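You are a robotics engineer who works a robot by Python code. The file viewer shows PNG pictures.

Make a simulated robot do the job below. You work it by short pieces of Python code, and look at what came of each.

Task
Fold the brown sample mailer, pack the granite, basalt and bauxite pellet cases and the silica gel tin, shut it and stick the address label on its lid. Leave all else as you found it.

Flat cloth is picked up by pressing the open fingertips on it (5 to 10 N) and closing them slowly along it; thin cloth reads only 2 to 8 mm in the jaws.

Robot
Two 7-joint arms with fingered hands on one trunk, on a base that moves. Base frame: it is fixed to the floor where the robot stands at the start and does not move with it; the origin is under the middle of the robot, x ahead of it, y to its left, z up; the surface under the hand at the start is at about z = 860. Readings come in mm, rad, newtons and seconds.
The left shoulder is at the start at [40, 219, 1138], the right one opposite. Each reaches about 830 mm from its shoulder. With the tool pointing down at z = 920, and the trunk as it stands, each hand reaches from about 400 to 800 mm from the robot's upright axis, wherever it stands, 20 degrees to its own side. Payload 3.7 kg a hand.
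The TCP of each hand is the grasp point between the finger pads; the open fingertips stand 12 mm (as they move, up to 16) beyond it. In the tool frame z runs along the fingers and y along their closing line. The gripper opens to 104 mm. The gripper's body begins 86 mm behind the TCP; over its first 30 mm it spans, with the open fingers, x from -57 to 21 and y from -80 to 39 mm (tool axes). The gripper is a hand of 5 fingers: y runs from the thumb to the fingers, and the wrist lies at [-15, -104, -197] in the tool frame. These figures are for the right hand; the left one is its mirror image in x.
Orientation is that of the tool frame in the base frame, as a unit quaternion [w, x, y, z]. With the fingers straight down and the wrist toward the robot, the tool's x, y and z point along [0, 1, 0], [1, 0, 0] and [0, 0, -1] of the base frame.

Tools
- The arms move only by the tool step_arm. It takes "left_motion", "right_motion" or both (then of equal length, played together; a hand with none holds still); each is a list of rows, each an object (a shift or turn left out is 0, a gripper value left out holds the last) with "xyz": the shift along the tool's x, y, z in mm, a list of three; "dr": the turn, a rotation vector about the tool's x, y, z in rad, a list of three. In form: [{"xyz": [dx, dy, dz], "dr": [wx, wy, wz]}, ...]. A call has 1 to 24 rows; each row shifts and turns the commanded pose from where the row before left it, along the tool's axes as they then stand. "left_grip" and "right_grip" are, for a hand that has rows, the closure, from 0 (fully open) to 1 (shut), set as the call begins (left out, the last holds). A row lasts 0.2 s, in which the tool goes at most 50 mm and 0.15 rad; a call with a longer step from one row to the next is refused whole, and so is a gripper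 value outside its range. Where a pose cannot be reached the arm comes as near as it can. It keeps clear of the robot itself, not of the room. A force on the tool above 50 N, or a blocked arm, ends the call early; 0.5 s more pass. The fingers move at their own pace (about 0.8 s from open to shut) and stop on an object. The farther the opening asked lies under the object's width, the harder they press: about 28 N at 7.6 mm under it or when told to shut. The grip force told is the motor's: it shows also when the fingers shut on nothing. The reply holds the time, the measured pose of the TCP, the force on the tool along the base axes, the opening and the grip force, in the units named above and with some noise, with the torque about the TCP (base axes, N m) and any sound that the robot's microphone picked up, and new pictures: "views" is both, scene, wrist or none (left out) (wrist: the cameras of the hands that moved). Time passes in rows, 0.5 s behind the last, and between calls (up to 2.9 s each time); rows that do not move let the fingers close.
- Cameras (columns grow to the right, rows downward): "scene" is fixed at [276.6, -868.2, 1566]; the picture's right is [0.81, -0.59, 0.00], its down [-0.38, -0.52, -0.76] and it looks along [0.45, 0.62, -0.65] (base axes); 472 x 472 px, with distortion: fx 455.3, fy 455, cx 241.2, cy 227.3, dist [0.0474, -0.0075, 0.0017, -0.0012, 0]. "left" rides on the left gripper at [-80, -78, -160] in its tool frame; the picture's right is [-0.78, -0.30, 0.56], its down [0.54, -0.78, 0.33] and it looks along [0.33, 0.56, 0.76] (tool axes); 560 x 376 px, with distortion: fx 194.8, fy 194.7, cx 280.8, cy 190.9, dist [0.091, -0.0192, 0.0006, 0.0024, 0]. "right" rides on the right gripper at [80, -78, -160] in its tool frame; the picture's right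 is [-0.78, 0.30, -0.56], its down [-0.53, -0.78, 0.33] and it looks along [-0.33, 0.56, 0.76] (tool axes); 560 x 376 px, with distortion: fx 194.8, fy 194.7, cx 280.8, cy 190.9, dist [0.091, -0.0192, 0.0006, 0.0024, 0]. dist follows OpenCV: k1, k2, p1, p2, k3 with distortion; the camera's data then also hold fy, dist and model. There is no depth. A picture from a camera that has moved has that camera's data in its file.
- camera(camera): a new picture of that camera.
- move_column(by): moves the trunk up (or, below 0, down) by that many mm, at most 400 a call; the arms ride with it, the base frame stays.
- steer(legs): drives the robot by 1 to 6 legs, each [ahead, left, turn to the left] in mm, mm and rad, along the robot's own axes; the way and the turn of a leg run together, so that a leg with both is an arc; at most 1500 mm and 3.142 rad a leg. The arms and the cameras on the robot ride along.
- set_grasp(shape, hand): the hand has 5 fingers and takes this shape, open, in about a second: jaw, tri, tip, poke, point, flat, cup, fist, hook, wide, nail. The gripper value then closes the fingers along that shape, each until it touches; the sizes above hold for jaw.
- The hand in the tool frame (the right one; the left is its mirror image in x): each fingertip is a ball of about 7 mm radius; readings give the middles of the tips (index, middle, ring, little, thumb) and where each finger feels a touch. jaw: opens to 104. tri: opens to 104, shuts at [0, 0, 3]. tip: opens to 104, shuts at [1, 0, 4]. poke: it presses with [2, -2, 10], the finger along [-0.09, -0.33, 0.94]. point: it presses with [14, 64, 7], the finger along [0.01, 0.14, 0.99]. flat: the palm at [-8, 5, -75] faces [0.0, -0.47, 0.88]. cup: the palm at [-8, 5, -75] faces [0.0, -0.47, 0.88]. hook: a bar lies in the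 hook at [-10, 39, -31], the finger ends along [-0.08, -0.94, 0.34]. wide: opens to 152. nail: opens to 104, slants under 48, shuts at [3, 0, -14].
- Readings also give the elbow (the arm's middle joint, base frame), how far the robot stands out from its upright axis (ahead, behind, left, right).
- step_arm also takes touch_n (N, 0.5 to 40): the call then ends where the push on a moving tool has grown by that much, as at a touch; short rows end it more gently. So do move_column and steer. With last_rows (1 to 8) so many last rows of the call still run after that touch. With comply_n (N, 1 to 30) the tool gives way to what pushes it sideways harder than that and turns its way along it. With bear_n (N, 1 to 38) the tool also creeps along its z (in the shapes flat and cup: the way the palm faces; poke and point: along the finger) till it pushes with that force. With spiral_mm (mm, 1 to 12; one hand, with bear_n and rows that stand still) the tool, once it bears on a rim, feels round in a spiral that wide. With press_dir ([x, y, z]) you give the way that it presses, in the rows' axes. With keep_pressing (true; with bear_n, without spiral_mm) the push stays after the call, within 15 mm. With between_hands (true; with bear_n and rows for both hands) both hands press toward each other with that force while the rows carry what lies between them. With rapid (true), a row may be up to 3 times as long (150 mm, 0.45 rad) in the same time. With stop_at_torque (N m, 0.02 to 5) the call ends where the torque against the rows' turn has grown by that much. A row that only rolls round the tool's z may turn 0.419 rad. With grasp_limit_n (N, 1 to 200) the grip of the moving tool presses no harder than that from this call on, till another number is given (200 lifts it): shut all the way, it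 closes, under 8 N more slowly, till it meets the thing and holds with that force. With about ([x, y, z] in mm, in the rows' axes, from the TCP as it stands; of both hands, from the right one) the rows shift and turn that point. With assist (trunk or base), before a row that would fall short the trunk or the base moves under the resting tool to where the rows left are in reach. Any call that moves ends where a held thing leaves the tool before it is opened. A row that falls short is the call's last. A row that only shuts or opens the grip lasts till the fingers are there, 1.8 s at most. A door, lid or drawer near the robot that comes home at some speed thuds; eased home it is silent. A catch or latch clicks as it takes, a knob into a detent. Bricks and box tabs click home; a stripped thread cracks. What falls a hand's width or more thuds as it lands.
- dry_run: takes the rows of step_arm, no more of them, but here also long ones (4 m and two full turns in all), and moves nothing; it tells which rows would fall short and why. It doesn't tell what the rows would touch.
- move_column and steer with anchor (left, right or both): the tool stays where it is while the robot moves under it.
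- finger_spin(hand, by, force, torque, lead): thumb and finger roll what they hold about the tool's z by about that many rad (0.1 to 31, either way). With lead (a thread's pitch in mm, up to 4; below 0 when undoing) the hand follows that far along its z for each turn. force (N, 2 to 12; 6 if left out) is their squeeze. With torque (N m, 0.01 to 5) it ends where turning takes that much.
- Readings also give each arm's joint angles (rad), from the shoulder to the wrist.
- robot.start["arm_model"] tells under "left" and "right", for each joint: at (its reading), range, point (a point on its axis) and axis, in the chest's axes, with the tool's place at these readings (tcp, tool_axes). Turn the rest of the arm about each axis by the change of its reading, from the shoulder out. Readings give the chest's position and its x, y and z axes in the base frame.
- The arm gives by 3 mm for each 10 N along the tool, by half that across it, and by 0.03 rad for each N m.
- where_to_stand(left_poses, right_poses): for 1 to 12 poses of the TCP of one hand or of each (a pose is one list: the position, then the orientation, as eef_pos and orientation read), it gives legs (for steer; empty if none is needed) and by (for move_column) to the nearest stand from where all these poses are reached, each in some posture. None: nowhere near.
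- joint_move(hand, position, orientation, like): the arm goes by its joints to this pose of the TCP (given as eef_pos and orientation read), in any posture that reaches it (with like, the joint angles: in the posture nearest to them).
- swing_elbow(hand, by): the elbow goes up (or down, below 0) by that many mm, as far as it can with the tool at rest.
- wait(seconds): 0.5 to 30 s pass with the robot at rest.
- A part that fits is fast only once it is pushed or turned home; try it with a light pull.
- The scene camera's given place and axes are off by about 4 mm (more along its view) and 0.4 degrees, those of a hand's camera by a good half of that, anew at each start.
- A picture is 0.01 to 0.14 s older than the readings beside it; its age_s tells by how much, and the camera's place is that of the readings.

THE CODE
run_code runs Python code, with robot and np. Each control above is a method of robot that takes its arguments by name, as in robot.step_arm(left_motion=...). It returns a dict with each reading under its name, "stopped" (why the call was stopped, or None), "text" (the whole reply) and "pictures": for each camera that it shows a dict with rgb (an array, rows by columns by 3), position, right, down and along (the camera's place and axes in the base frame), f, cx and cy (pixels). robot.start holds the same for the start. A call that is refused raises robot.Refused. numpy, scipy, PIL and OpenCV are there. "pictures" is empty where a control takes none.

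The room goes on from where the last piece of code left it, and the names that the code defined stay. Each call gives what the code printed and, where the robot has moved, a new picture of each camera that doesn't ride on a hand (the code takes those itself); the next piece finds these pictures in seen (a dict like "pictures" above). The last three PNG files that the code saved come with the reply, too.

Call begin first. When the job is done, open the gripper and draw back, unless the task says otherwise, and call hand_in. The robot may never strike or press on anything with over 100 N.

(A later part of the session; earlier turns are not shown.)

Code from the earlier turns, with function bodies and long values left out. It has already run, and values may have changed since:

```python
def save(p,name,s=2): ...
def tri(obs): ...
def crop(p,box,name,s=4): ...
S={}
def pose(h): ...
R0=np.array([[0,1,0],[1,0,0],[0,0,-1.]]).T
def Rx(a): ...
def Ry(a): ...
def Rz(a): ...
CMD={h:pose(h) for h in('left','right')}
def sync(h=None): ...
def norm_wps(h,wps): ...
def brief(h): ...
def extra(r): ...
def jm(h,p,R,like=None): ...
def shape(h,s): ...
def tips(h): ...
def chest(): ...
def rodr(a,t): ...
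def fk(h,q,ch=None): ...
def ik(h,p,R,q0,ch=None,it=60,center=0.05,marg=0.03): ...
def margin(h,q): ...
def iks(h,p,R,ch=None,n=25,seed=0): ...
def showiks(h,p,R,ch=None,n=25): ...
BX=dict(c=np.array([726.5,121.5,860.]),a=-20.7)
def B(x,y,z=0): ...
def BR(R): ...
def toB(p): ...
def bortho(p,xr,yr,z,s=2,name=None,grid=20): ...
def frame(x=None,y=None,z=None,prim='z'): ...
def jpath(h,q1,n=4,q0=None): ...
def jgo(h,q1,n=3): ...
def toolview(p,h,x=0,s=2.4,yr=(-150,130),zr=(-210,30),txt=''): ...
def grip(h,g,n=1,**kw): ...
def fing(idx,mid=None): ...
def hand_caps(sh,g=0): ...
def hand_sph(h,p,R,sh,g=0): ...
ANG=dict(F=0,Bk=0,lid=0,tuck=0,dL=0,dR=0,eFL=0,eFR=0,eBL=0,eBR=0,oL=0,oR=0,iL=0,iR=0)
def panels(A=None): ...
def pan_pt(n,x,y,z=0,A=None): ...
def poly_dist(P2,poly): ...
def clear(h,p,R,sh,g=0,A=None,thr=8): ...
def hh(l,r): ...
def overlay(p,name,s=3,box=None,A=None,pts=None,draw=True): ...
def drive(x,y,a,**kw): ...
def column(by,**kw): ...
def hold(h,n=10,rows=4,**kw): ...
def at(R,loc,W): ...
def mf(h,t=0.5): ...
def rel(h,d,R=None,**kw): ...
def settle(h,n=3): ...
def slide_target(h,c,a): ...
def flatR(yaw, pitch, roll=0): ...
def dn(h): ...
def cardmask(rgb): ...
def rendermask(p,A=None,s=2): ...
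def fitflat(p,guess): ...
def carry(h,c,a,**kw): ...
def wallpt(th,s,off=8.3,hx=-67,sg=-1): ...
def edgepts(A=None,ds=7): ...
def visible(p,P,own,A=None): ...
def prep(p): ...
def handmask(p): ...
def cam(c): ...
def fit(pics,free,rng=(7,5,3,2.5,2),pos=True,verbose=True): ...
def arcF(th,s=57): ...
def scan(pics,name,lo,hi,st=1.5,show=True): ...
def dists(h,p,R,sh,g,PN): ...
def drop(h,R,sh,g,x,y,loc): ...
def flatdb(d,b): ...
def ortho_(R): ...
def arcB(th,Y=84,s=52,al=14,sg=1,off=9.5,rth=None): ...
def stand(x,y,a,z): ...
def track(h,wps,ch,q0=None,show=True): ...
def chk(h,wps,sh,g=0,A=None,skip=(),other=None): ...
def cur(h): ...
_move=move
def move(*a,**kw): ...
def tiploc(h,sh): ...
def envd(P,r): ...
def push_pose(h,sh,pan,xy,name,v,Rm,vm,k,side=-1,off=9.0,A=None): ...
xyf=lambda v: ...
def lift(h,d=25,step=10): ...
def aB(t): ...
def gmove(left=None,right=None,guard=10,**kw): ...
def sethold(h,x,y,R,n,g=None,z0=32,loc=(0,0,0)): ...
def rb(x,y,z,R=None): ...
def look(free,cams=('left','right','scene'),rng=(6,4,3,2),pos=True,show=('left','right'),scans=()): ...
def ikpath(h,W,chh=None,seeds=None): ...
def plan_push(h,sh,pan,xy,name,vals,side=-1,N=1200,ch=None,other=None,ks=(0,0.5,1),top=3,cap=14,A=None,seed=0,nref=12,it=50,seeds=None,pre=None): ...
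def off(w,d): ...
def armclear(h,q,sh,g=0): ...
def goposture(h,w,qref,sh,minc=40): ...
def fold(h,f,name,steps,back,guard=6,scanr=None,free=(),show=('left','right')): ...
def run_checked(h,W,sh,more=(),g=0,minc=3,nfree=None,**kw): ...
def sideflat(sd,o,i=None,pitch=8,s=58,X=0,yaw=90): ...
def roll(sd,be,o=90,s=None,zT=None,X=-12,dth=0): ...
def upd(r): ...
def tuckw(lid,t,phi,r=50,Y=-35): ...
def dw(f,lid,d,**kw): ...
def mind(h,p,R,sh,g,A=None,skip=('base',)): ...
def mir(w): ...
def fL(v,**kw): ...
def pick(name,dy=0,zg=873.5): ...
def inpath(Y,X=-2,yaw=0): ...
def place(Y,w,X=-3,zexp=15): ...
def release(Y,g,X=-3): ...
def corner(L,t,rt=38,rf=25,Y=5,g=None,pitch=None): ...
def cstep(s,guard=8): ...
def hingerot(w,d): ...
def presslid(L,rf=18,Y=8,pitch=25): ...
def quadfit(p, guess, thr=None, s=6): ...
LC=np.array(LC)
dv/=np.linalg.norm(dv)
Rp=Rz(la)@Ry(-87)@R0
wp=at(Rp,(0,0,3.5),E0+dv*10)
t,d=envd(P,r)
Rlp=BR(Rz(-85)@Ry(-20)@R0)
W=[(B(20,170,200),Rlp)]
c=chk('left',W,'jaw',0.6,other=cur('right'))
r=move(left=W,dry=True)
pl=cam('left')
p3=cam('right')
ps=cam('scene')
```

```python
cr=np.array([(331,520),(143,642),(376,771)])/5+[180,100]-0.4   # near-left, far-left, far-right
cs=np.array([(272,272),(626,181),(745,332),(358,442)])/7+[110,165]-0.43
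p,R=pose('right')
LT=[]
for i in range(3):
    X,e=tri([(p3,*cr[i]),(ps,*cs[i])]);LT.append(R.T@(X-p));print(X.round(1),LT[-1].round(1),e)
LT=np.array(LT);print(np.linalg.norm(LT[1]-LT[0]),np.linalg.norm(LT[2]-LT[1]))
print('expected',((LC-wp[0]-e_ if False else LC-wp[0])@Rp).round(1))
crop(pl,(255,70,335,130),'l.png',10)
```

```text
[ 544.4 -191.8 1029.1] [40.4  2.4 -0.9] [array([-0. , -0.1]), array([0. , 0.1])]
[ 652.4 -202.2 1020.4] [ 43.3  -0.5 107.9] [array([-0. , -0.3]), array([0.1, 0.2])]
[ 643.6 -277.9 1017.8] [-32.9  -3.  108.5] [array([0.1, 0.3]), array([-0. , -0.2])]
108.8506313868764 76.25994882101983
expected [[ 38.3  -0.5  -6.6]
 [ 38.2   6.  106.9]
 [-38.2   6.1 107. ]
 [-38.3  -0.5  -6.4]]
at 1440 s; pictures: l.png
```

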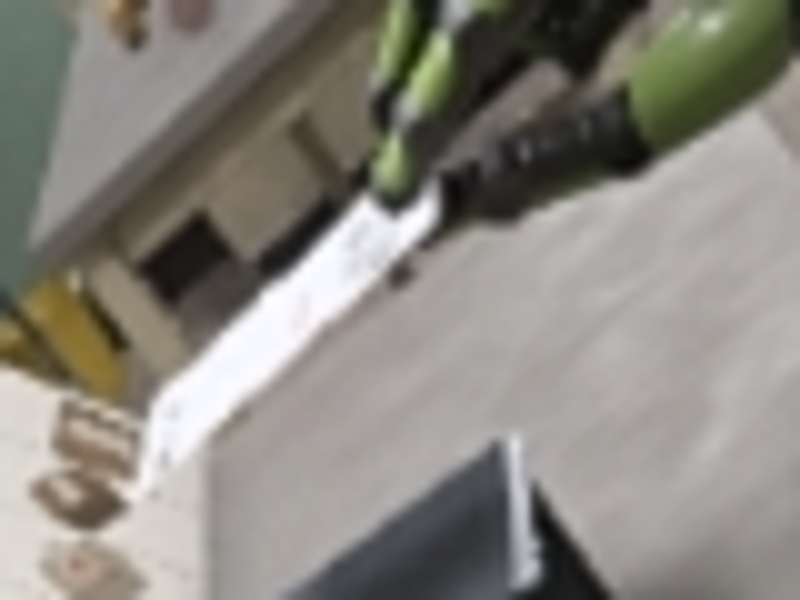

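```python
ANG.update(lid=92.5,tuck=88,Bk=90,F=86)
BX['c'][:2]=[564.7,87.1];BX['a']=-0.9
FE=np.array([5.2,-1.8,108.2])          # far edge middle, tool frame
def dep(h,pitch=74,X=58,Y=-22,yaw=-0.7):
    R=BR(Rz(yaw)@Ry(-pitch)@R0);return at(R,FE,B(X,Y,76.5+h))
w=dep(0);print(toB(w[0]).round(1),clear('right',*w,'jaw',0.9,thr=15),clear('right',*w,'jaw',1,thr=15))
shape('left','point')
Rpl=BR(Rz(-100)@Ry(-15)@R0)
def lp(X,Y,z):return at(Rpl,tiploc('left','point'),B(X,Y,z))
print(hh((*lp(42,-22,86),'point',0),(*w,'jaw',1)),clear('left',*lp(42,-22,84),'point',0,thr=25))
W=[(np.array([535,-60,1040.]),None),dep(30)]
c=chk('right',W,'jaw',1,other=cur('left'));r=move(right=W+[w],dry=True);assert c>10 and 'every row' in r['text']
r=move(left=[lp(42,30,150),lp(42,-22,86)],dry=True)
move(right=W,step=12,rstep=0.05,quiet=True);settle('right',3)
print(mf('right'))
pl=cam('left');ps=cam('scene');p3=cam('right')
p,R=pose('right');LW=p+np.array([[42,1,-5.5],[43.3,-0.5,107.9],[-32.9,-3,108.5],[-34,-1,-5]])@R.T
print(toB(LW).round(1))
overlay(pl,'l.png',5,(230,80,430,280),pts=LW);overlay(ps,'s.png',8,(50,120,180,245),pts=LW)
```

```text
[-45.6 -25.9 108.1] {'F': ('th1', 7.3), 'lid': ('th1', 13.7), 'tuck': ('th1', 13.7)} {'F': ('th1', 10.7)}
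['right_touch: [[9.3, 0.3, 3.3], [-8.8, 0.9, 4.0], -, -, [1.2, 0.0, 3.3]]', 'stops so far: 1, the hardest at 52 N'] [[-13.6, 65.8, -1.9], [10.3, -6.3, -54.9], [24.8, -11.3, -57.4], [37.4, -10.7, -62.7], [-18.3, 33.0, -27.2]]
(70, 'idx1', 'idx2') {'Bk': ('th1', 16.2), 'lid': ('idx2', 2.1), 'dL': ('th0', 24.5)}
right [(58.2, 'disp', 'th1'), (40.1, 'F', 'th1')]
every row is in reach
right fingertips at the last pose, as now bent (base frame): [[524.0, 69.0, 974.0], [523.0, 51.0, 974.0], [453.0, 38.0, 983.0], [448.0, 26.0, 983.0], [520.0, 62.0, 964.0]]
every row is in reach
left fingertips at the last pose, as now bent (base frame): [[605.0, 61.0, 952.0], [645.0, 139.0, 985.0], [660.0, 140.0, 986.0], [672.0, 139.0, 992.0], [609.0, 99.0, 968.0]]
(array([ 0.27, -0.18, -0.24]), [[8.9, 0.9, 3.6], [-9.1, 0.4, 4.1], None, None, [0.3, -0.1, 2.5]])
[[-51.1  12.9 140.5]
 [ 57.6  12.2 108.1]
 [ 56.1 -63.9 105.4]
 [-52.6 -63.  138.4]]
at 1451 s; pictures: scene, l.png, s.png
```

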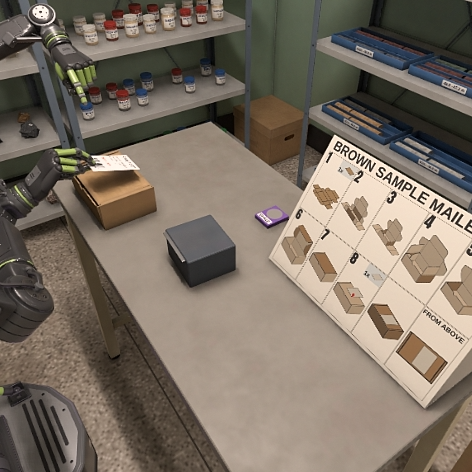

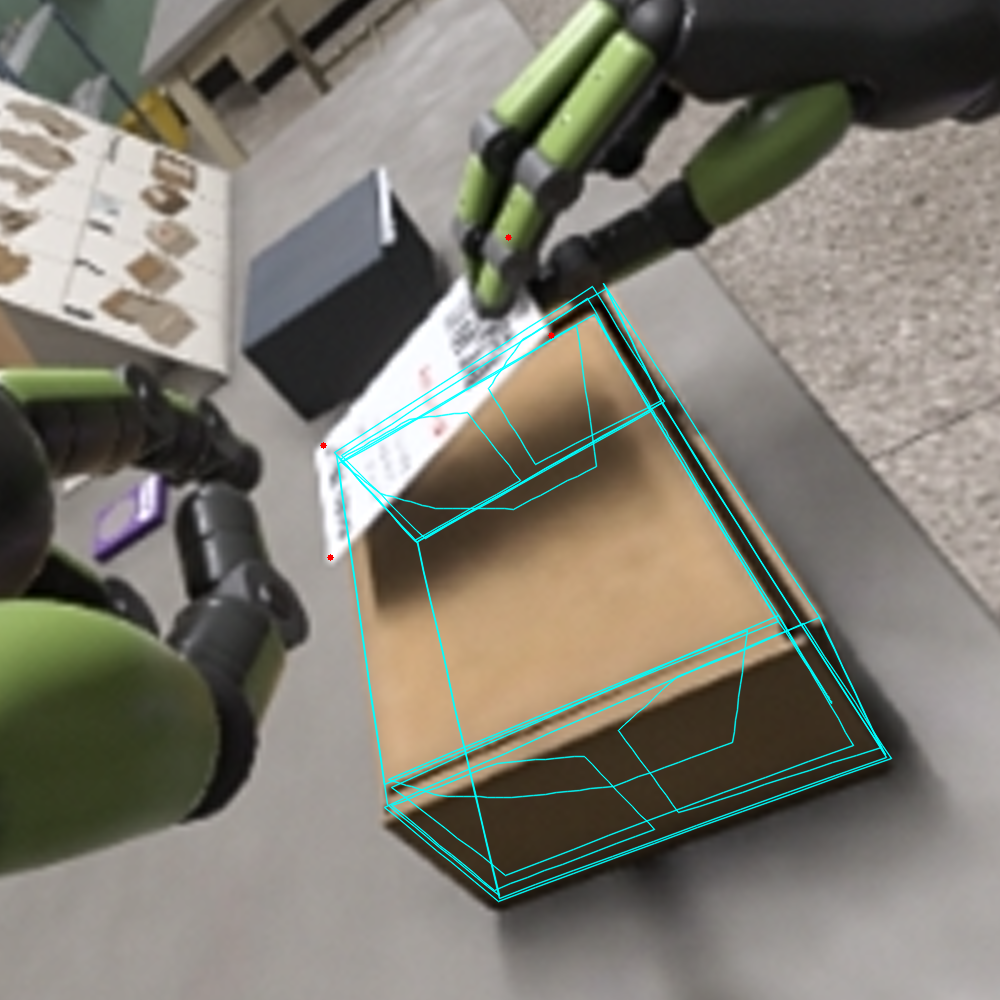

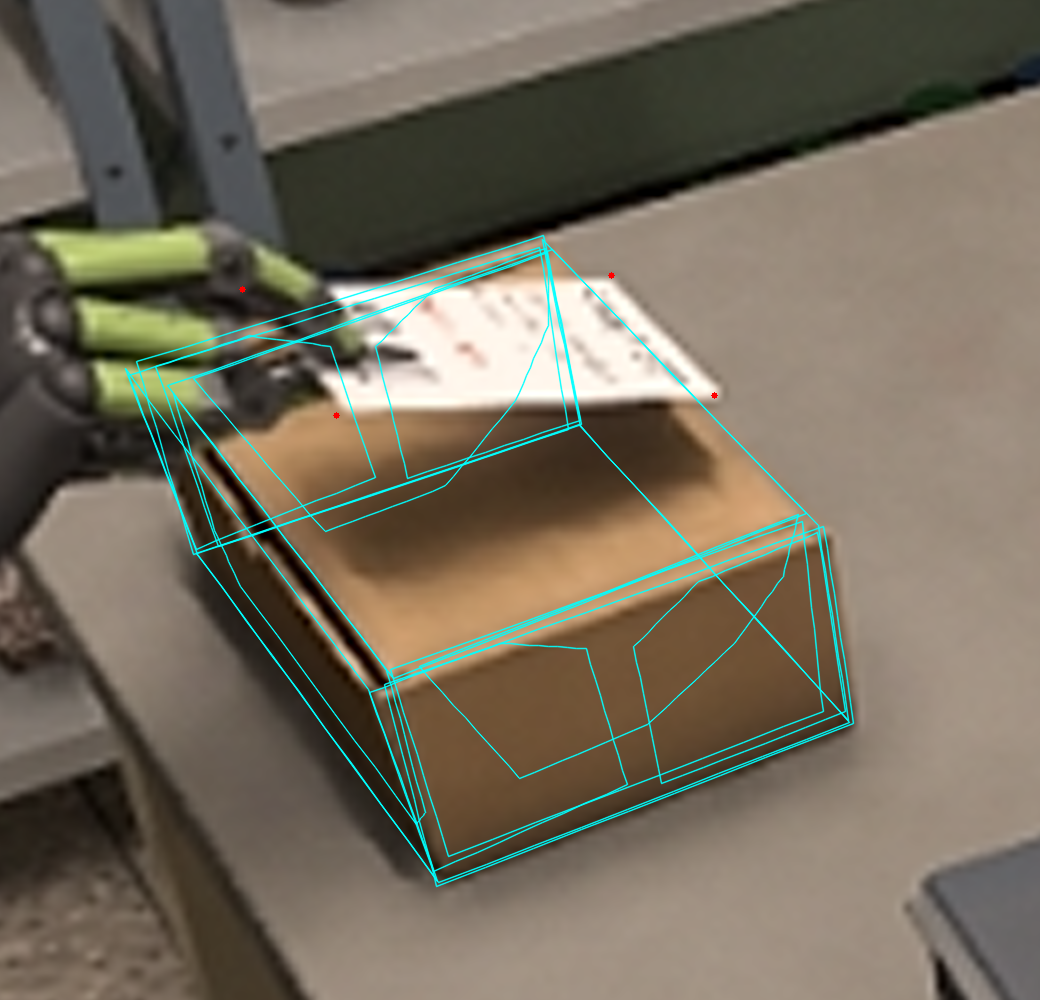

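```python
LTc=np.array([[42,1,-5.5],[43.3,-0.5,107.9],[-32.9,-3,108.5],[-34,-1,-5]])
def dep(h,pitch=75,X=58.5,Y=-18.5,yaw=0,roll=-1.7):
    R=BR(Rz(yaw)@Rx(roll)@Ry(-pitch)@R0);return at(R,FE,B(X,Y,76.5+h))
def labelB():
    ps_=[]
    for i in range(3):
        upd(robot.wait(seconds=0.5));p,R=pose('right');ps_.append(toB(p+LTc@R.T))
    return np.mean(ps_,0)
gmove(right=[dep(8)],guard=3,step=4);L=labelB();print(L.round(1))
e=np.array([58.5,-22,84.5])-L[1:3].mean(0);print(e)
move(left=[lp(44,20,150)],step=20,quiet=True)
gmove(right=[off(dep(0),e)],guard=2.5,step=1.5);L=labelB();print(L.round(1),mf('right'))
pl=cam('left');ps=cam('scene');save(pl,'l.png',2);crop(ps,(50,120,180,245),'s.png',8)
```

```text
[[-49.1  20.1 116. ]
 [ 60.1  20.4  85.4]
 [ 59.9 -55.8  84.7]
 [-49.3 -55.9 115.8]]
[-1.5  -4.3  -0.55]
[[-50.7  17.2 106.2]
 [ 58.5  17.6  75.6]
 [ 58.3 -58.6  75. ]
 [-50.9 -58.8 106.1]] (array([ 0.38, -0.21,  0.3 ]), [[9.4, 0.9, 4.2], [-7.4, 0.8, 5.1], None, None, [-0.7, 1.0, 3.5]])
at 1461 s; pictures: scene, l.png, s.png
```

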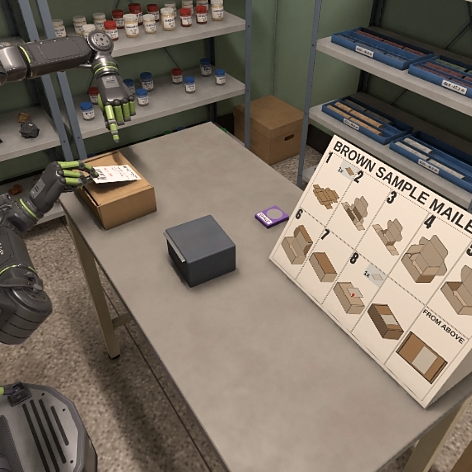

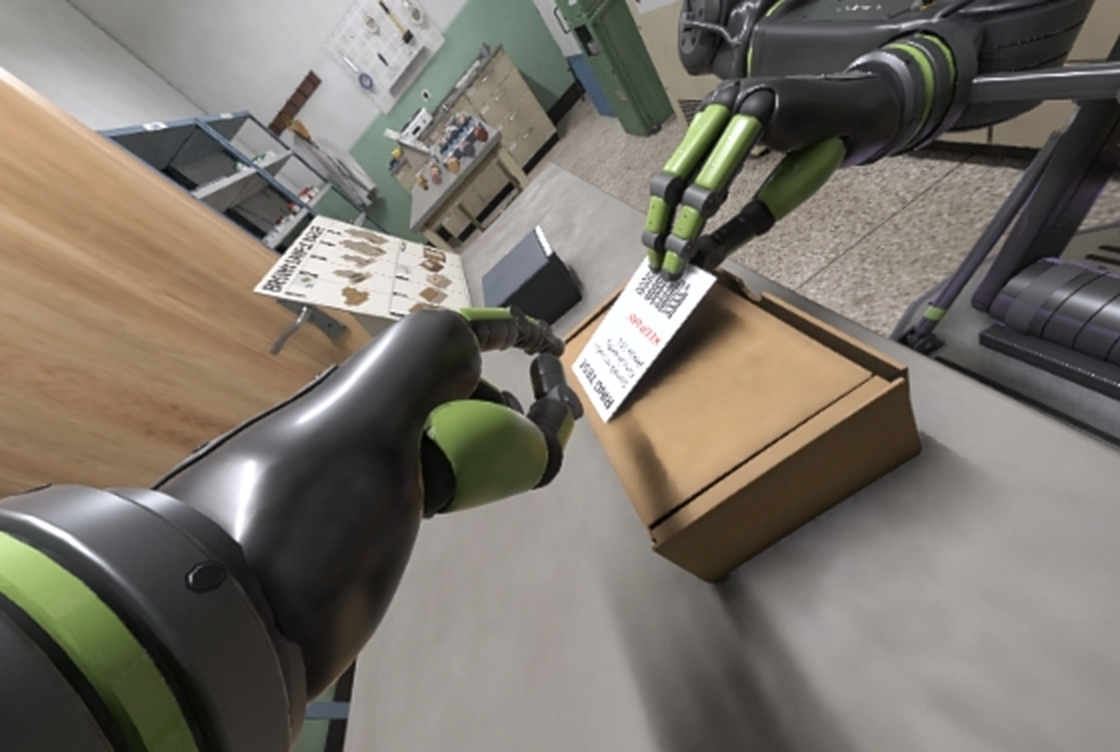

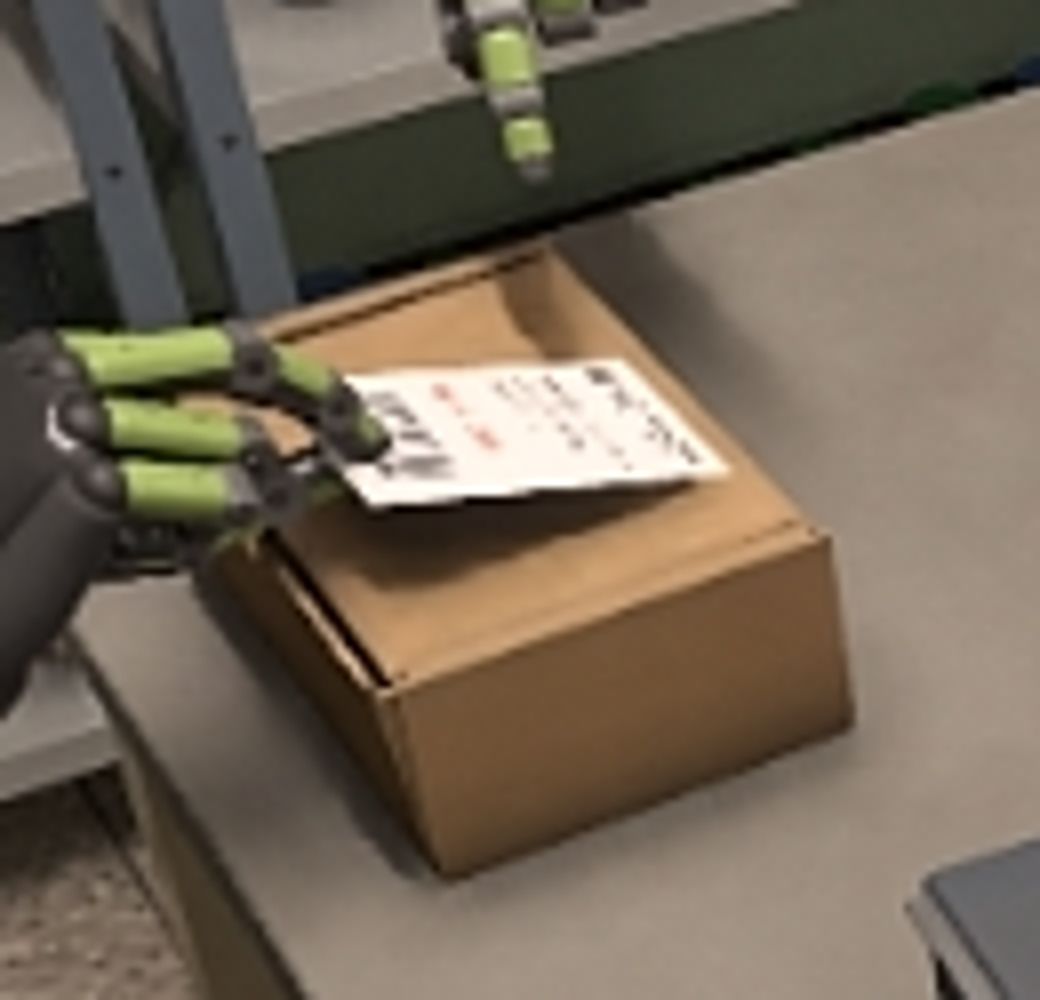

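```python
gmove(left=[lp(46,-21,125),lp(46,-21,98)],guard=2.5,step=8)
t=toB(tips('left')[0]);print(t.round(1))
r=_move(left=[off(CMD['left'],[46-t[0],-21-t[1],-22])],step=1.5,touch_n=4,quiet=True)
print(toB(tips('left')[0]).round(1),mf('left'),mf('right'))
pl=cam('left');ps=cam('scene');crop(pl,(240,100,420,260),'l.png',6);crop(ps,(50,120,180,245),'s.png',8)
```

```text
Traceback (most recent call last):
  File "code179", line 1, in <module>
    gmove(left=[lp(46,-21,125),lp(46,-21,98)],guard=2.5,step=8)
    ~~~~~^^^^^^^^^^^^^^^^^^^^^^^^^^^^^^^^^^^^^^^^^^^^^^^^^^^^^^
  File "code55", line 7, in gmove
    if r['stopped'] or 'out of reach' in r['text']: raise RuntimeError('guard: '+' | '.join(extra(r))+str([brief(h) for h,w in(('left',left),('right',right)) if w]))
                                                    ^^^^^^^^^^^^^^^^^^^^^^^^^^^^^^^^^^^^^^^^^^^^^^^^^^^^^^^^^^^^^^^^^^^^^^^^^^^^^^^^^^^^^^^^^^^^^^^^^^^^^^^^^^^^^^^^^
RuntimeError: guard: left hand out of reach, approached as far as the arm can: row 11 (row 11: joint 4 at its end (1 is at the shoulder); short by 7.0 mm and 0.0 rad) | right_touch: [[8.6, 1.1, 3.7], [-9.2, -0.5, 3.1], -, -, [0.1, 0.2, 3.2]] | left joints allow a turn about the tool's z of: [0.0, 0.0] | stops so far: 1, the hardest at 52 N['L p=[635.9 120.8 951.1] err=[-0.3 -1.1  7.5] rerr=0.1 F=[-0.7, 0.4, -0.6] gap=96.0 gf=0.0']
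at 1465 s; pictures: scene
```

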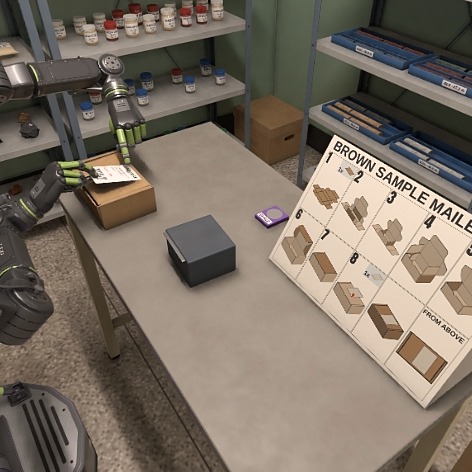

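```python
sync('left')
Rpl=BR(Rz(-70)@Ry(-15)@R0)
print(hh((*lp(46,-21,82),'point',0),cur('right')),clear('left',*lp(46,-21,84),'point',0,thr=25))
r=move(left=[lp(46,-21,112),lp(46,-21,75)],dry=True);assert 'every row' in r['text']
gmove(left=[lp(46,-21,112),lp(46,-21,98)],guard=2.5,step=8)
t=toB(tips('left')[0]);print(t.round(1))
r=_move(left=[off(CMD['left'],[46-t[0],-21-t[1],-22])],step=1.5,touch_n=4,quiet=True)
print(toB(tips('left')[0]).round(1),mf('left'),mf('right'))
pl=cam('left');ps=cam('scene');crop(pl,(240,100,420,260),'l.png',6);crop(ps,(50,120,180,245),'s.png',8)
```

```text
(63, 'th2', 'idx2') {'Bk': ('idx2', 14.8), 'lid': ('idx2', 1.9)}
every row is in reach
left fingertips at the last pose, as now bent (base frame): [[608.0, 65.0, 938.0], [604.0, 151.0, 976.0], [616.0, 160.0, 979.0], [627.0, 165.0, 984.0], [592.0, 101.0, 955.0]]
[ 43.8 -22.2  98. ]
  STOP: stopped in row 15 (left hand): the force on the tool changed by as much as was asked; the commanded pose now lies on the row's line, as far along as the tool got
[ 49.2 -19.9  83.5] (array([ 0.73, -0.5 ,  2.65]), [[-15.2, 61.4, 6.1], None, None, None, None]) (array([-0.01,  0.6 , -0.17]), [[8.4, 1.1, 4.4], [-7.9, 0.3, 2.4], None, None, [-0.1, -0.6, 2.3]])
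at 1473 s; pictures: scene, l.png, s.png
```

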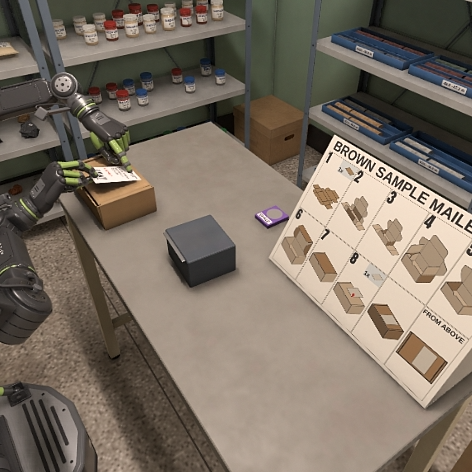

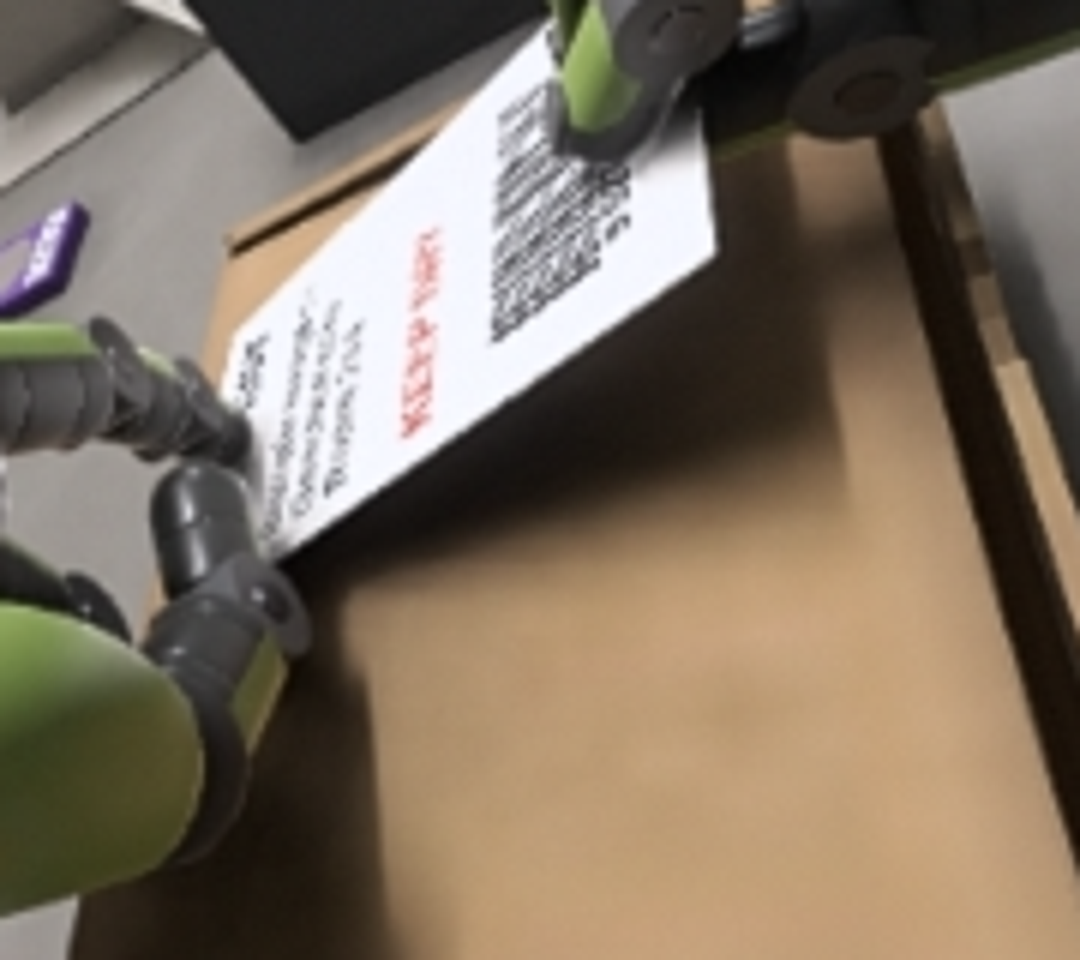

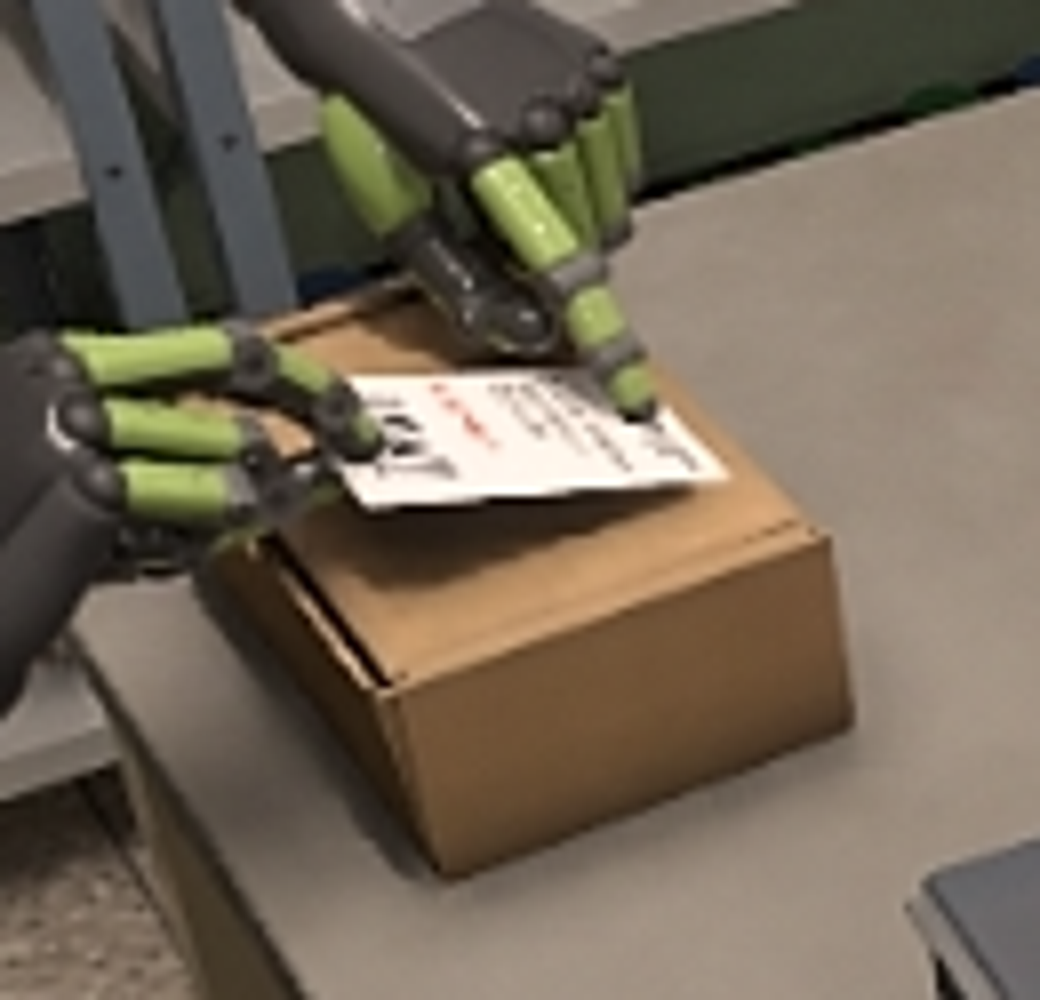

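```python
R=CMD['left'][1];hold('left',5,5,press_dir=(R.T@np.array([0,0,-1.])).tolist())
print(toB(tips('left')[0]).round(1))
r=grip('right',0.9,4,grasp_limit_n=200);print(r['stopped'],mf('right'))
pl=cam('left');crop(pl,(240,100,420,260),'l0.png',6)
sync('right');p,R=CMD['right']
for k in range(3):
    r=_move(right=[(p+Rz(BX['a'])@[-30,0,2],R)],step=2,touch_n=2.5,quiet=True)
    if not r['stopped']:break
    print(r['stopped'])
    if 'left the tool' not in r['stopped']:break
print(mf('right'),mf('left'))
pl=cam('left');ps=cam('scene');crop(pl,(240,100,420,260),'l.png',6);crop(ps,(50,120,180,245),'s.png',8)
```

```text
['left_touch: [[-14.5, 61.1, 4.2], -, -, -, -]', 'right_touch: [[8.0, 1.7, 4.2], [-9.2, -0.2, 4.6], -, -, [0.4, 0.6, 3.0]]', "left joints allow a turn about the tool's z of: [1.222, -4.014]", 'stops so far: 1, the hardest at 52 N'] L p=[605.1 127.8 926.9] err=[0. 0. 0.] rerr=0.0 F=[0.9, 0.2, 4.5] gap=96.1 gf=0.0 [1.06, -0.64, 3.85]
[ 47.5 -20.6  82.5]
None (array([-0.13,  0.03, -0.5 ]), [None, None, None, None, [0.3, -5.3, 3.2]])
(array([-0.46, -0.08, -0.16]), None) (array([-0.31,  1.4 ,  4.33]), [[-13.6, 61.9, 5.0], None, None, None, None])
at 1481 s; pictures: scene, l0.png, l.png, s.png
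```

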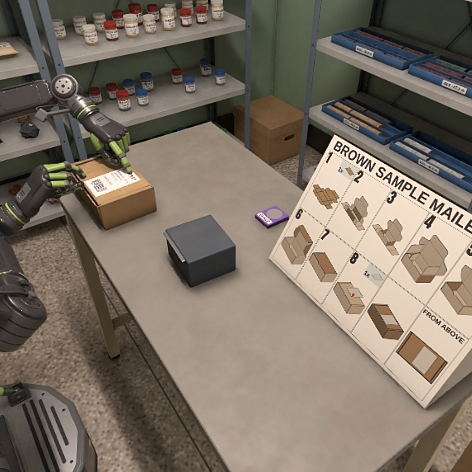

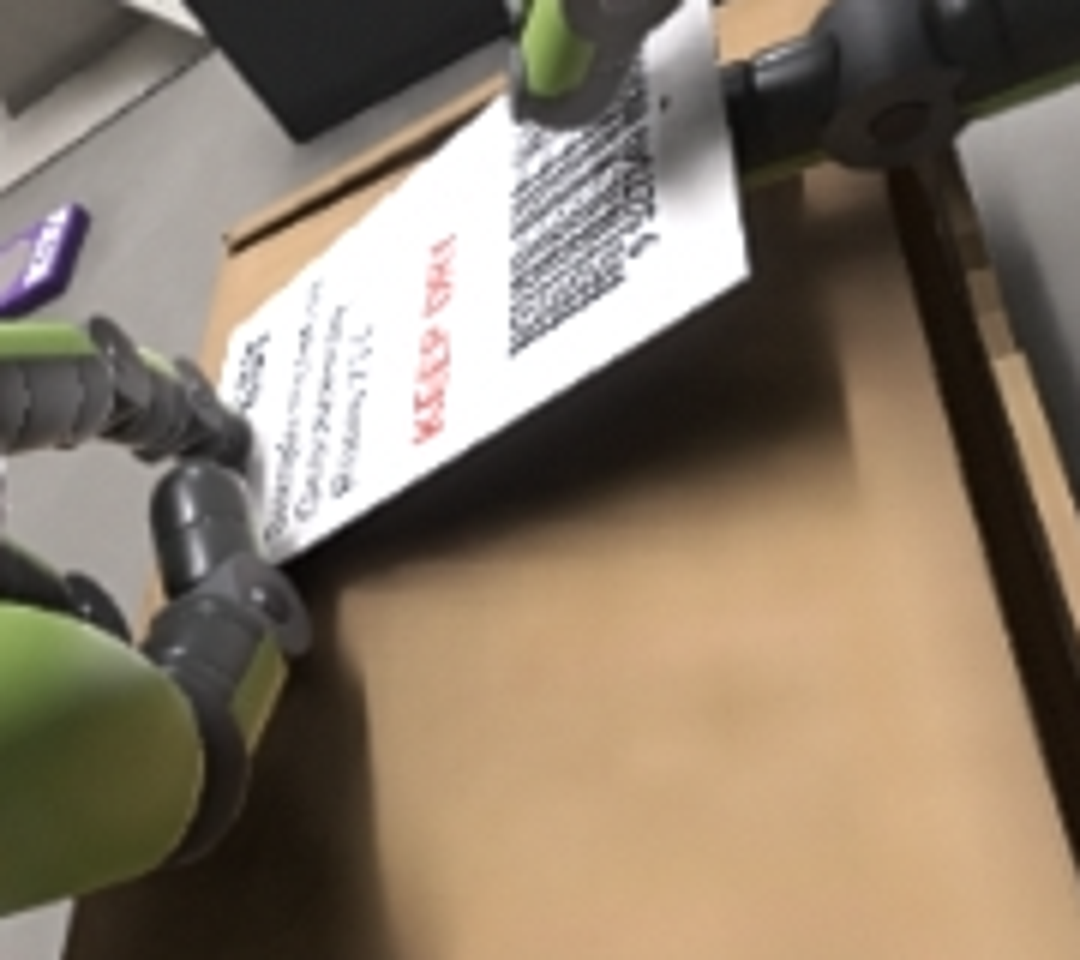

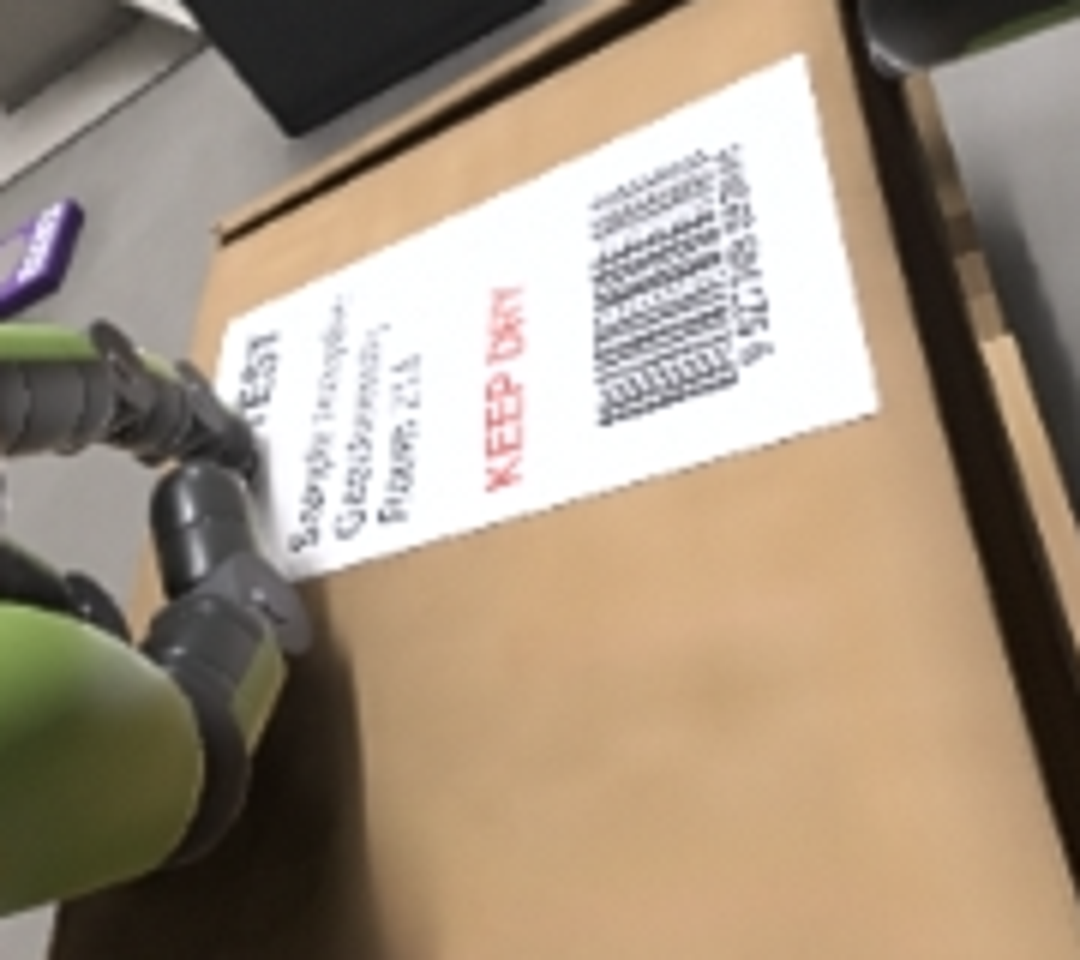

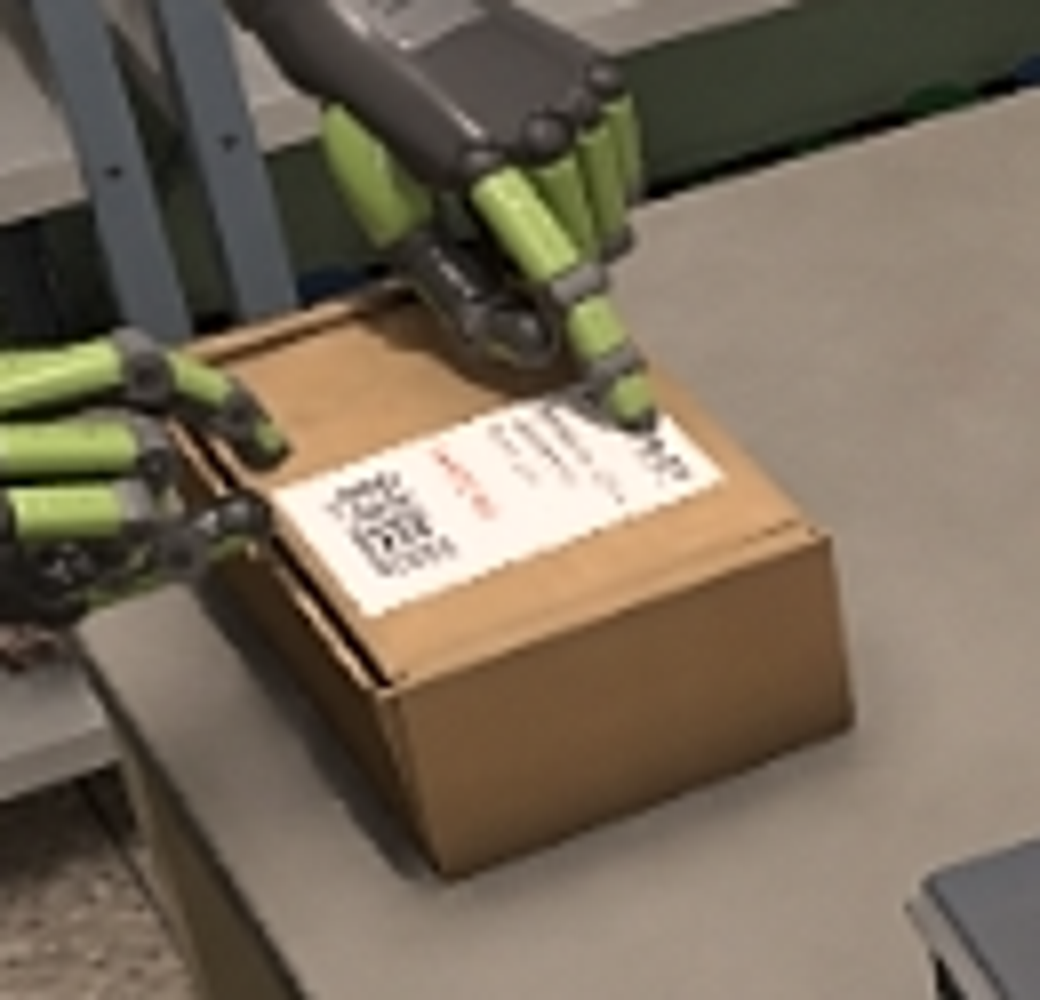

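```python
gmove(right=[off(CMD['right'],[-12,-10,45])],guard=3,step=8)
shape('right','jaw');grip('right',0.7,3)
Rw=BR(Ry(9)@R0)
def dabw(X,Y,z): return at(Rw,(-2.5,23,4),B(X,Y,z))
def lidz(X): return 76.2-(58-X)*0.045
W=[dabw(-50,-40,150),dabw(-20,-22,105)]
c=chk('right',W+[dabw(-20,-22,82)],'jaw',0.7,other=cur('left'),skip=('lid',));r=move(right=W+[dabw(-20,-22,75),dabw(-48,0,75),dabw(48,0,75),dabw(48,-44,75)],dry=True)
```

```text
['left_touch: [[-14.6, 62.0, 5.6], -, -, -, -]', 'stops so far: 1, the hardest at 52 N'] [[6.2, 58.4, 2.8], [-11.8, 58.4, 5.5], [-26.7, 50.2, 2.5], [-43.6, 46.1, -15.1], [-0.1, -59.3, 1.6]]
right [(49.2, 'F', 'th2'), (30.3, 'F', 'th2'), (8.1, 'F', 'th2')]
every row is in reach
right fingertips at the last pose, as now bent (base frame): [[612.0, 49.0, 936.0], [613.0, 32.0, 936.0], [613.0, 16.0, 940.0], [618.0, 0.0, 951.0], [566.0, 44.0, 944.0]]
at 1487 s; pictures: scene
```

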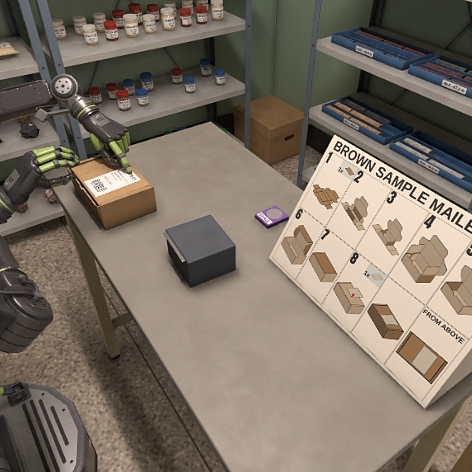

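```python
Rw=BR(Ry(13)@R0)
print(hh(cur('left'),(*dabw(-10,-22,82),'jaw',0.7)),hh(cur('left'),(*dabw(-20,-22,105),'jaw',0.7)))
W=[dabw(-50,-40,150),dabw(-20,-22,105)]
r=move(right=W+[dabw(-20,-22,75),dabw(-48,0,75),dabw(48,0,75),dabw(48,-44,75)],dry=True);assert 'every row' in r['text']
assert chk('right',W,'jaw',0.7,other=cur('left'))>10
move(right=W,step=15,quiet=True);settle('right',2)
def dab(X,Y,n=11):
    z=lidz(X)+7
    gmove(right=[dabw(X,Y,z+7)],guard=15,step=6)
    r=_move(right=[dabw(X,Y,z-9)],step=1.5,touch_n=n,quiet=True)
    R=CMD['right'][1]
    r=upd(robot.step_arm(right_motion=[{'xyz':[0,0,0]}]*5,bear_n=n,press_dir=(R.T@np.array([0,0,-1.])).tolist()));sync('right')
    print((X,Y),toB(tips('right')[:2]).round().tolist(),S['right_wrist_force'],[t is not None for t in (r.get('right_touch') or [])])
    _move(right=[(CMD['right'][0]+[0,0,9],None)],step=4,quiet=True);settle('right',1)
for X,Y in ((-15,-22),(-32,-22),(-47,-22)): dab(X,Y)
crop(cam('scene'),(50,120,180,245),'s.png',8)
```

```text
(23, 'idx1', 'mid0') (37, 'idx0', 'mid0')
every row is in reach
right fingertips at the last pose, as now bent (base frame): [[612.0, 49.0, 936.0], [613.0, 32.0, 936.0], [613.0, 16.0, 940.0], [619.0, 0.0, 951.0], [567.0, 44.0, 948.0]]
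right [(49.3, 'F', 'th2'), (25.4, 'lid', 'mid2')]
  STOP: stopped in row 11 (right hand): the force on the tool changed by as much as was asked; the commanded pose now lies on the row's line, as far along as the tool got
(-15, -22) [[-15.0, -14.0, 79.0], [-13.0, -32.0, 78.0]] [0.8, -0.7, 9.7] [True, True, False, False, False]
  STOP: stopped in row 11 (right hand): the force on the tool changed by as much as was asked; the commanded pose now lies on the row's line, as far along as the tool got
(-32, -22) [[-32.0, -12.0, 78.0], [-32.0, -29.0, 78.0]] [1.7, 0.1, 10.6] [True, True, False, False, False]
  STOP: stopped in row 11 (right hand): the force on the tool changed by as much as was asked; the commanded pose now lies on the row's line, as far along as the tool got
(-47, -22) [[-45.0, -12.0, 75.0], [-44.0, -29.0, 76.0]] [1.0, -1.1, 9.0] [True, False, False, False, False]
at 1512 s; pictures: scene, s.png
```

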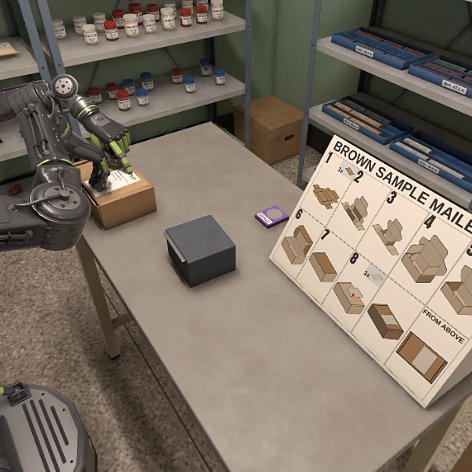

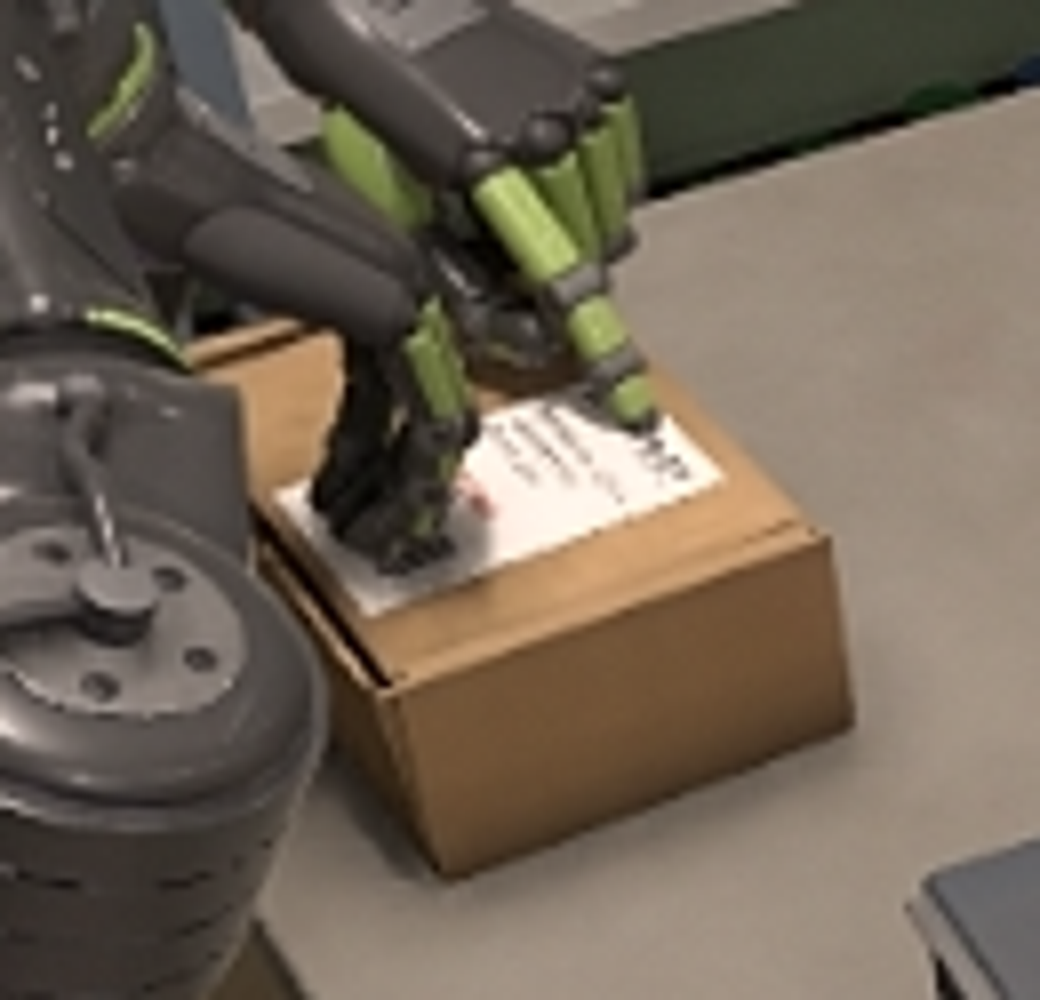

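```python
sync('left');_move(left=[(CMD['left'][0]+[0,0,30],None)],step=4,quiet=True);settle('left',1)
move(left=[off(CMD['left'],[-20,130,70])],step=20,quiet=True)
print(hh(cur('left'),(*dabw(48,0,90),'jaw',0.7)))
for X in (2,18,34,49): dab(X,-22)
for X in (49,33,16,0,-16,-33,-48): dab(X,-1)
ps=cam('scene');crop(ps,(50,120,180,245),'s.png',8)
```

```text
(58, 'palm', 'cam')
  STOP: stopped in row 11 (right hand): the force on the tool changed by as much as was asked; the commanded pose now lies on the row's line, as far along as the tool got
(2, -22) [[4.0, -13.0, 80.0], [3.0, -29.0, 80.0]] [1.3, -1.0, 11.3] [True, False, False, False, False]
  STOP: stopped in row 11 (right hand): the force on the tool changed by as much as was asked; the commanded pose now lies on the row's line, as far along as the tool got
(18, -22) [[20.0, -13.0, 80.0], [21.0, -30.0, 80.0]] [1.8, 0.1, 11.2] [True, False, False, False, False]
  STOP: stopped in row 11 (right hand): the force on the tool changed by as much as was asked; the commanded pose now lies on the row's line, as far along as the tool got
(34, -22) [[35.0, -11.0, 81.0], [36.0, -28.0, 81.0]] [1.7, 0.4, 12.3] [True, False, False, False, False]
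  STOP: stopped in row 11 (right hand): the force on the tool changed by as much as was asked; the commanded pose now lies on the row's line, as far along as the tool got
(49, -22) [[50.0, -13.0, 83.0], [51.0, -30.0, 80.0]] [2.2, 0.7, 9.6] [True, True, False, False, False]
  STOP: stopped in row 11 (right hand): the force on the tool changed by as much as was asked; the commanded pose now lies on the row's line, as far along as the tool got
(49, -1) [[49.0, 7.0, 82.0], [50.0, -10.0, 80.0]] [0.1, -1.3, 11.1] [True, False, False, False, False]
  STOP: stopped in row 11 (right hand): the force on the tool changed by as much as was asked; the commanded pose now lies on the row's line, as far along as the tool got
(33, -1) [[34.0, 8.0, 82.0], [34.0, -9.0, 82.0]] [2.6, -0.2, 9.7] [True, False, False, False, False]
  STOP: stopped in row 11 (right hand): the force on the tool changed by as much as was asked; the commanded pose now lies on the row's line, as far along as the tool got
(16, -1) [[17.0, 8.0, 81.0], [17.0, -9.0, 79.0]] [0.1, -1.1, 12.4] [True, False, False, False, False]
  STOP: stopped in row 11 (right hand): the force on the tool changed by as much as was asked; the commanded pose now lies on the row's line, as far along as the tool got
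(0, -1) [[-2.0, 7.0, 80.0], [-1.0, -10.0, 80.0]] [0.5, -0.3, 9.7] [True, False, False, False, False]
  STOP: stopped in row 11 (right hand): the force on the tool changed by as much as was asked; the commanded pose now lies on the row's line, as far along as the tool got
(-16, -1) [[-15.0, 7.0, 79.0], [-15.0, -9.0, 78.0]] [1.3, -0.5, 9.9] [True, False, False, False, False]
  STOP: stopped in row 11 (right hand): the force on the tool changed by as much as was asked; the commanded pose now lies on the row's line, as far along as the tool got
(-33, -1) [[-32.0, 9.0, 78.0], [-32.0, -8.0, 78.0]] [3.0, -0.1, 11.2] [True, False, False, False, False]
  STOP: stopped in row 11 (right hand): the force on the tool changed by as much as was asked; the commanded pose now lies on the row's line, as far along as the tool got
(-48, -1) [[-48.0, 9.0, 79.0], [-46.0, -8.0, 79.0]] [1.9, 0.5, 11.4] [True, False, False, False, False]
at 1595 s; pictures: scene, s.png
```

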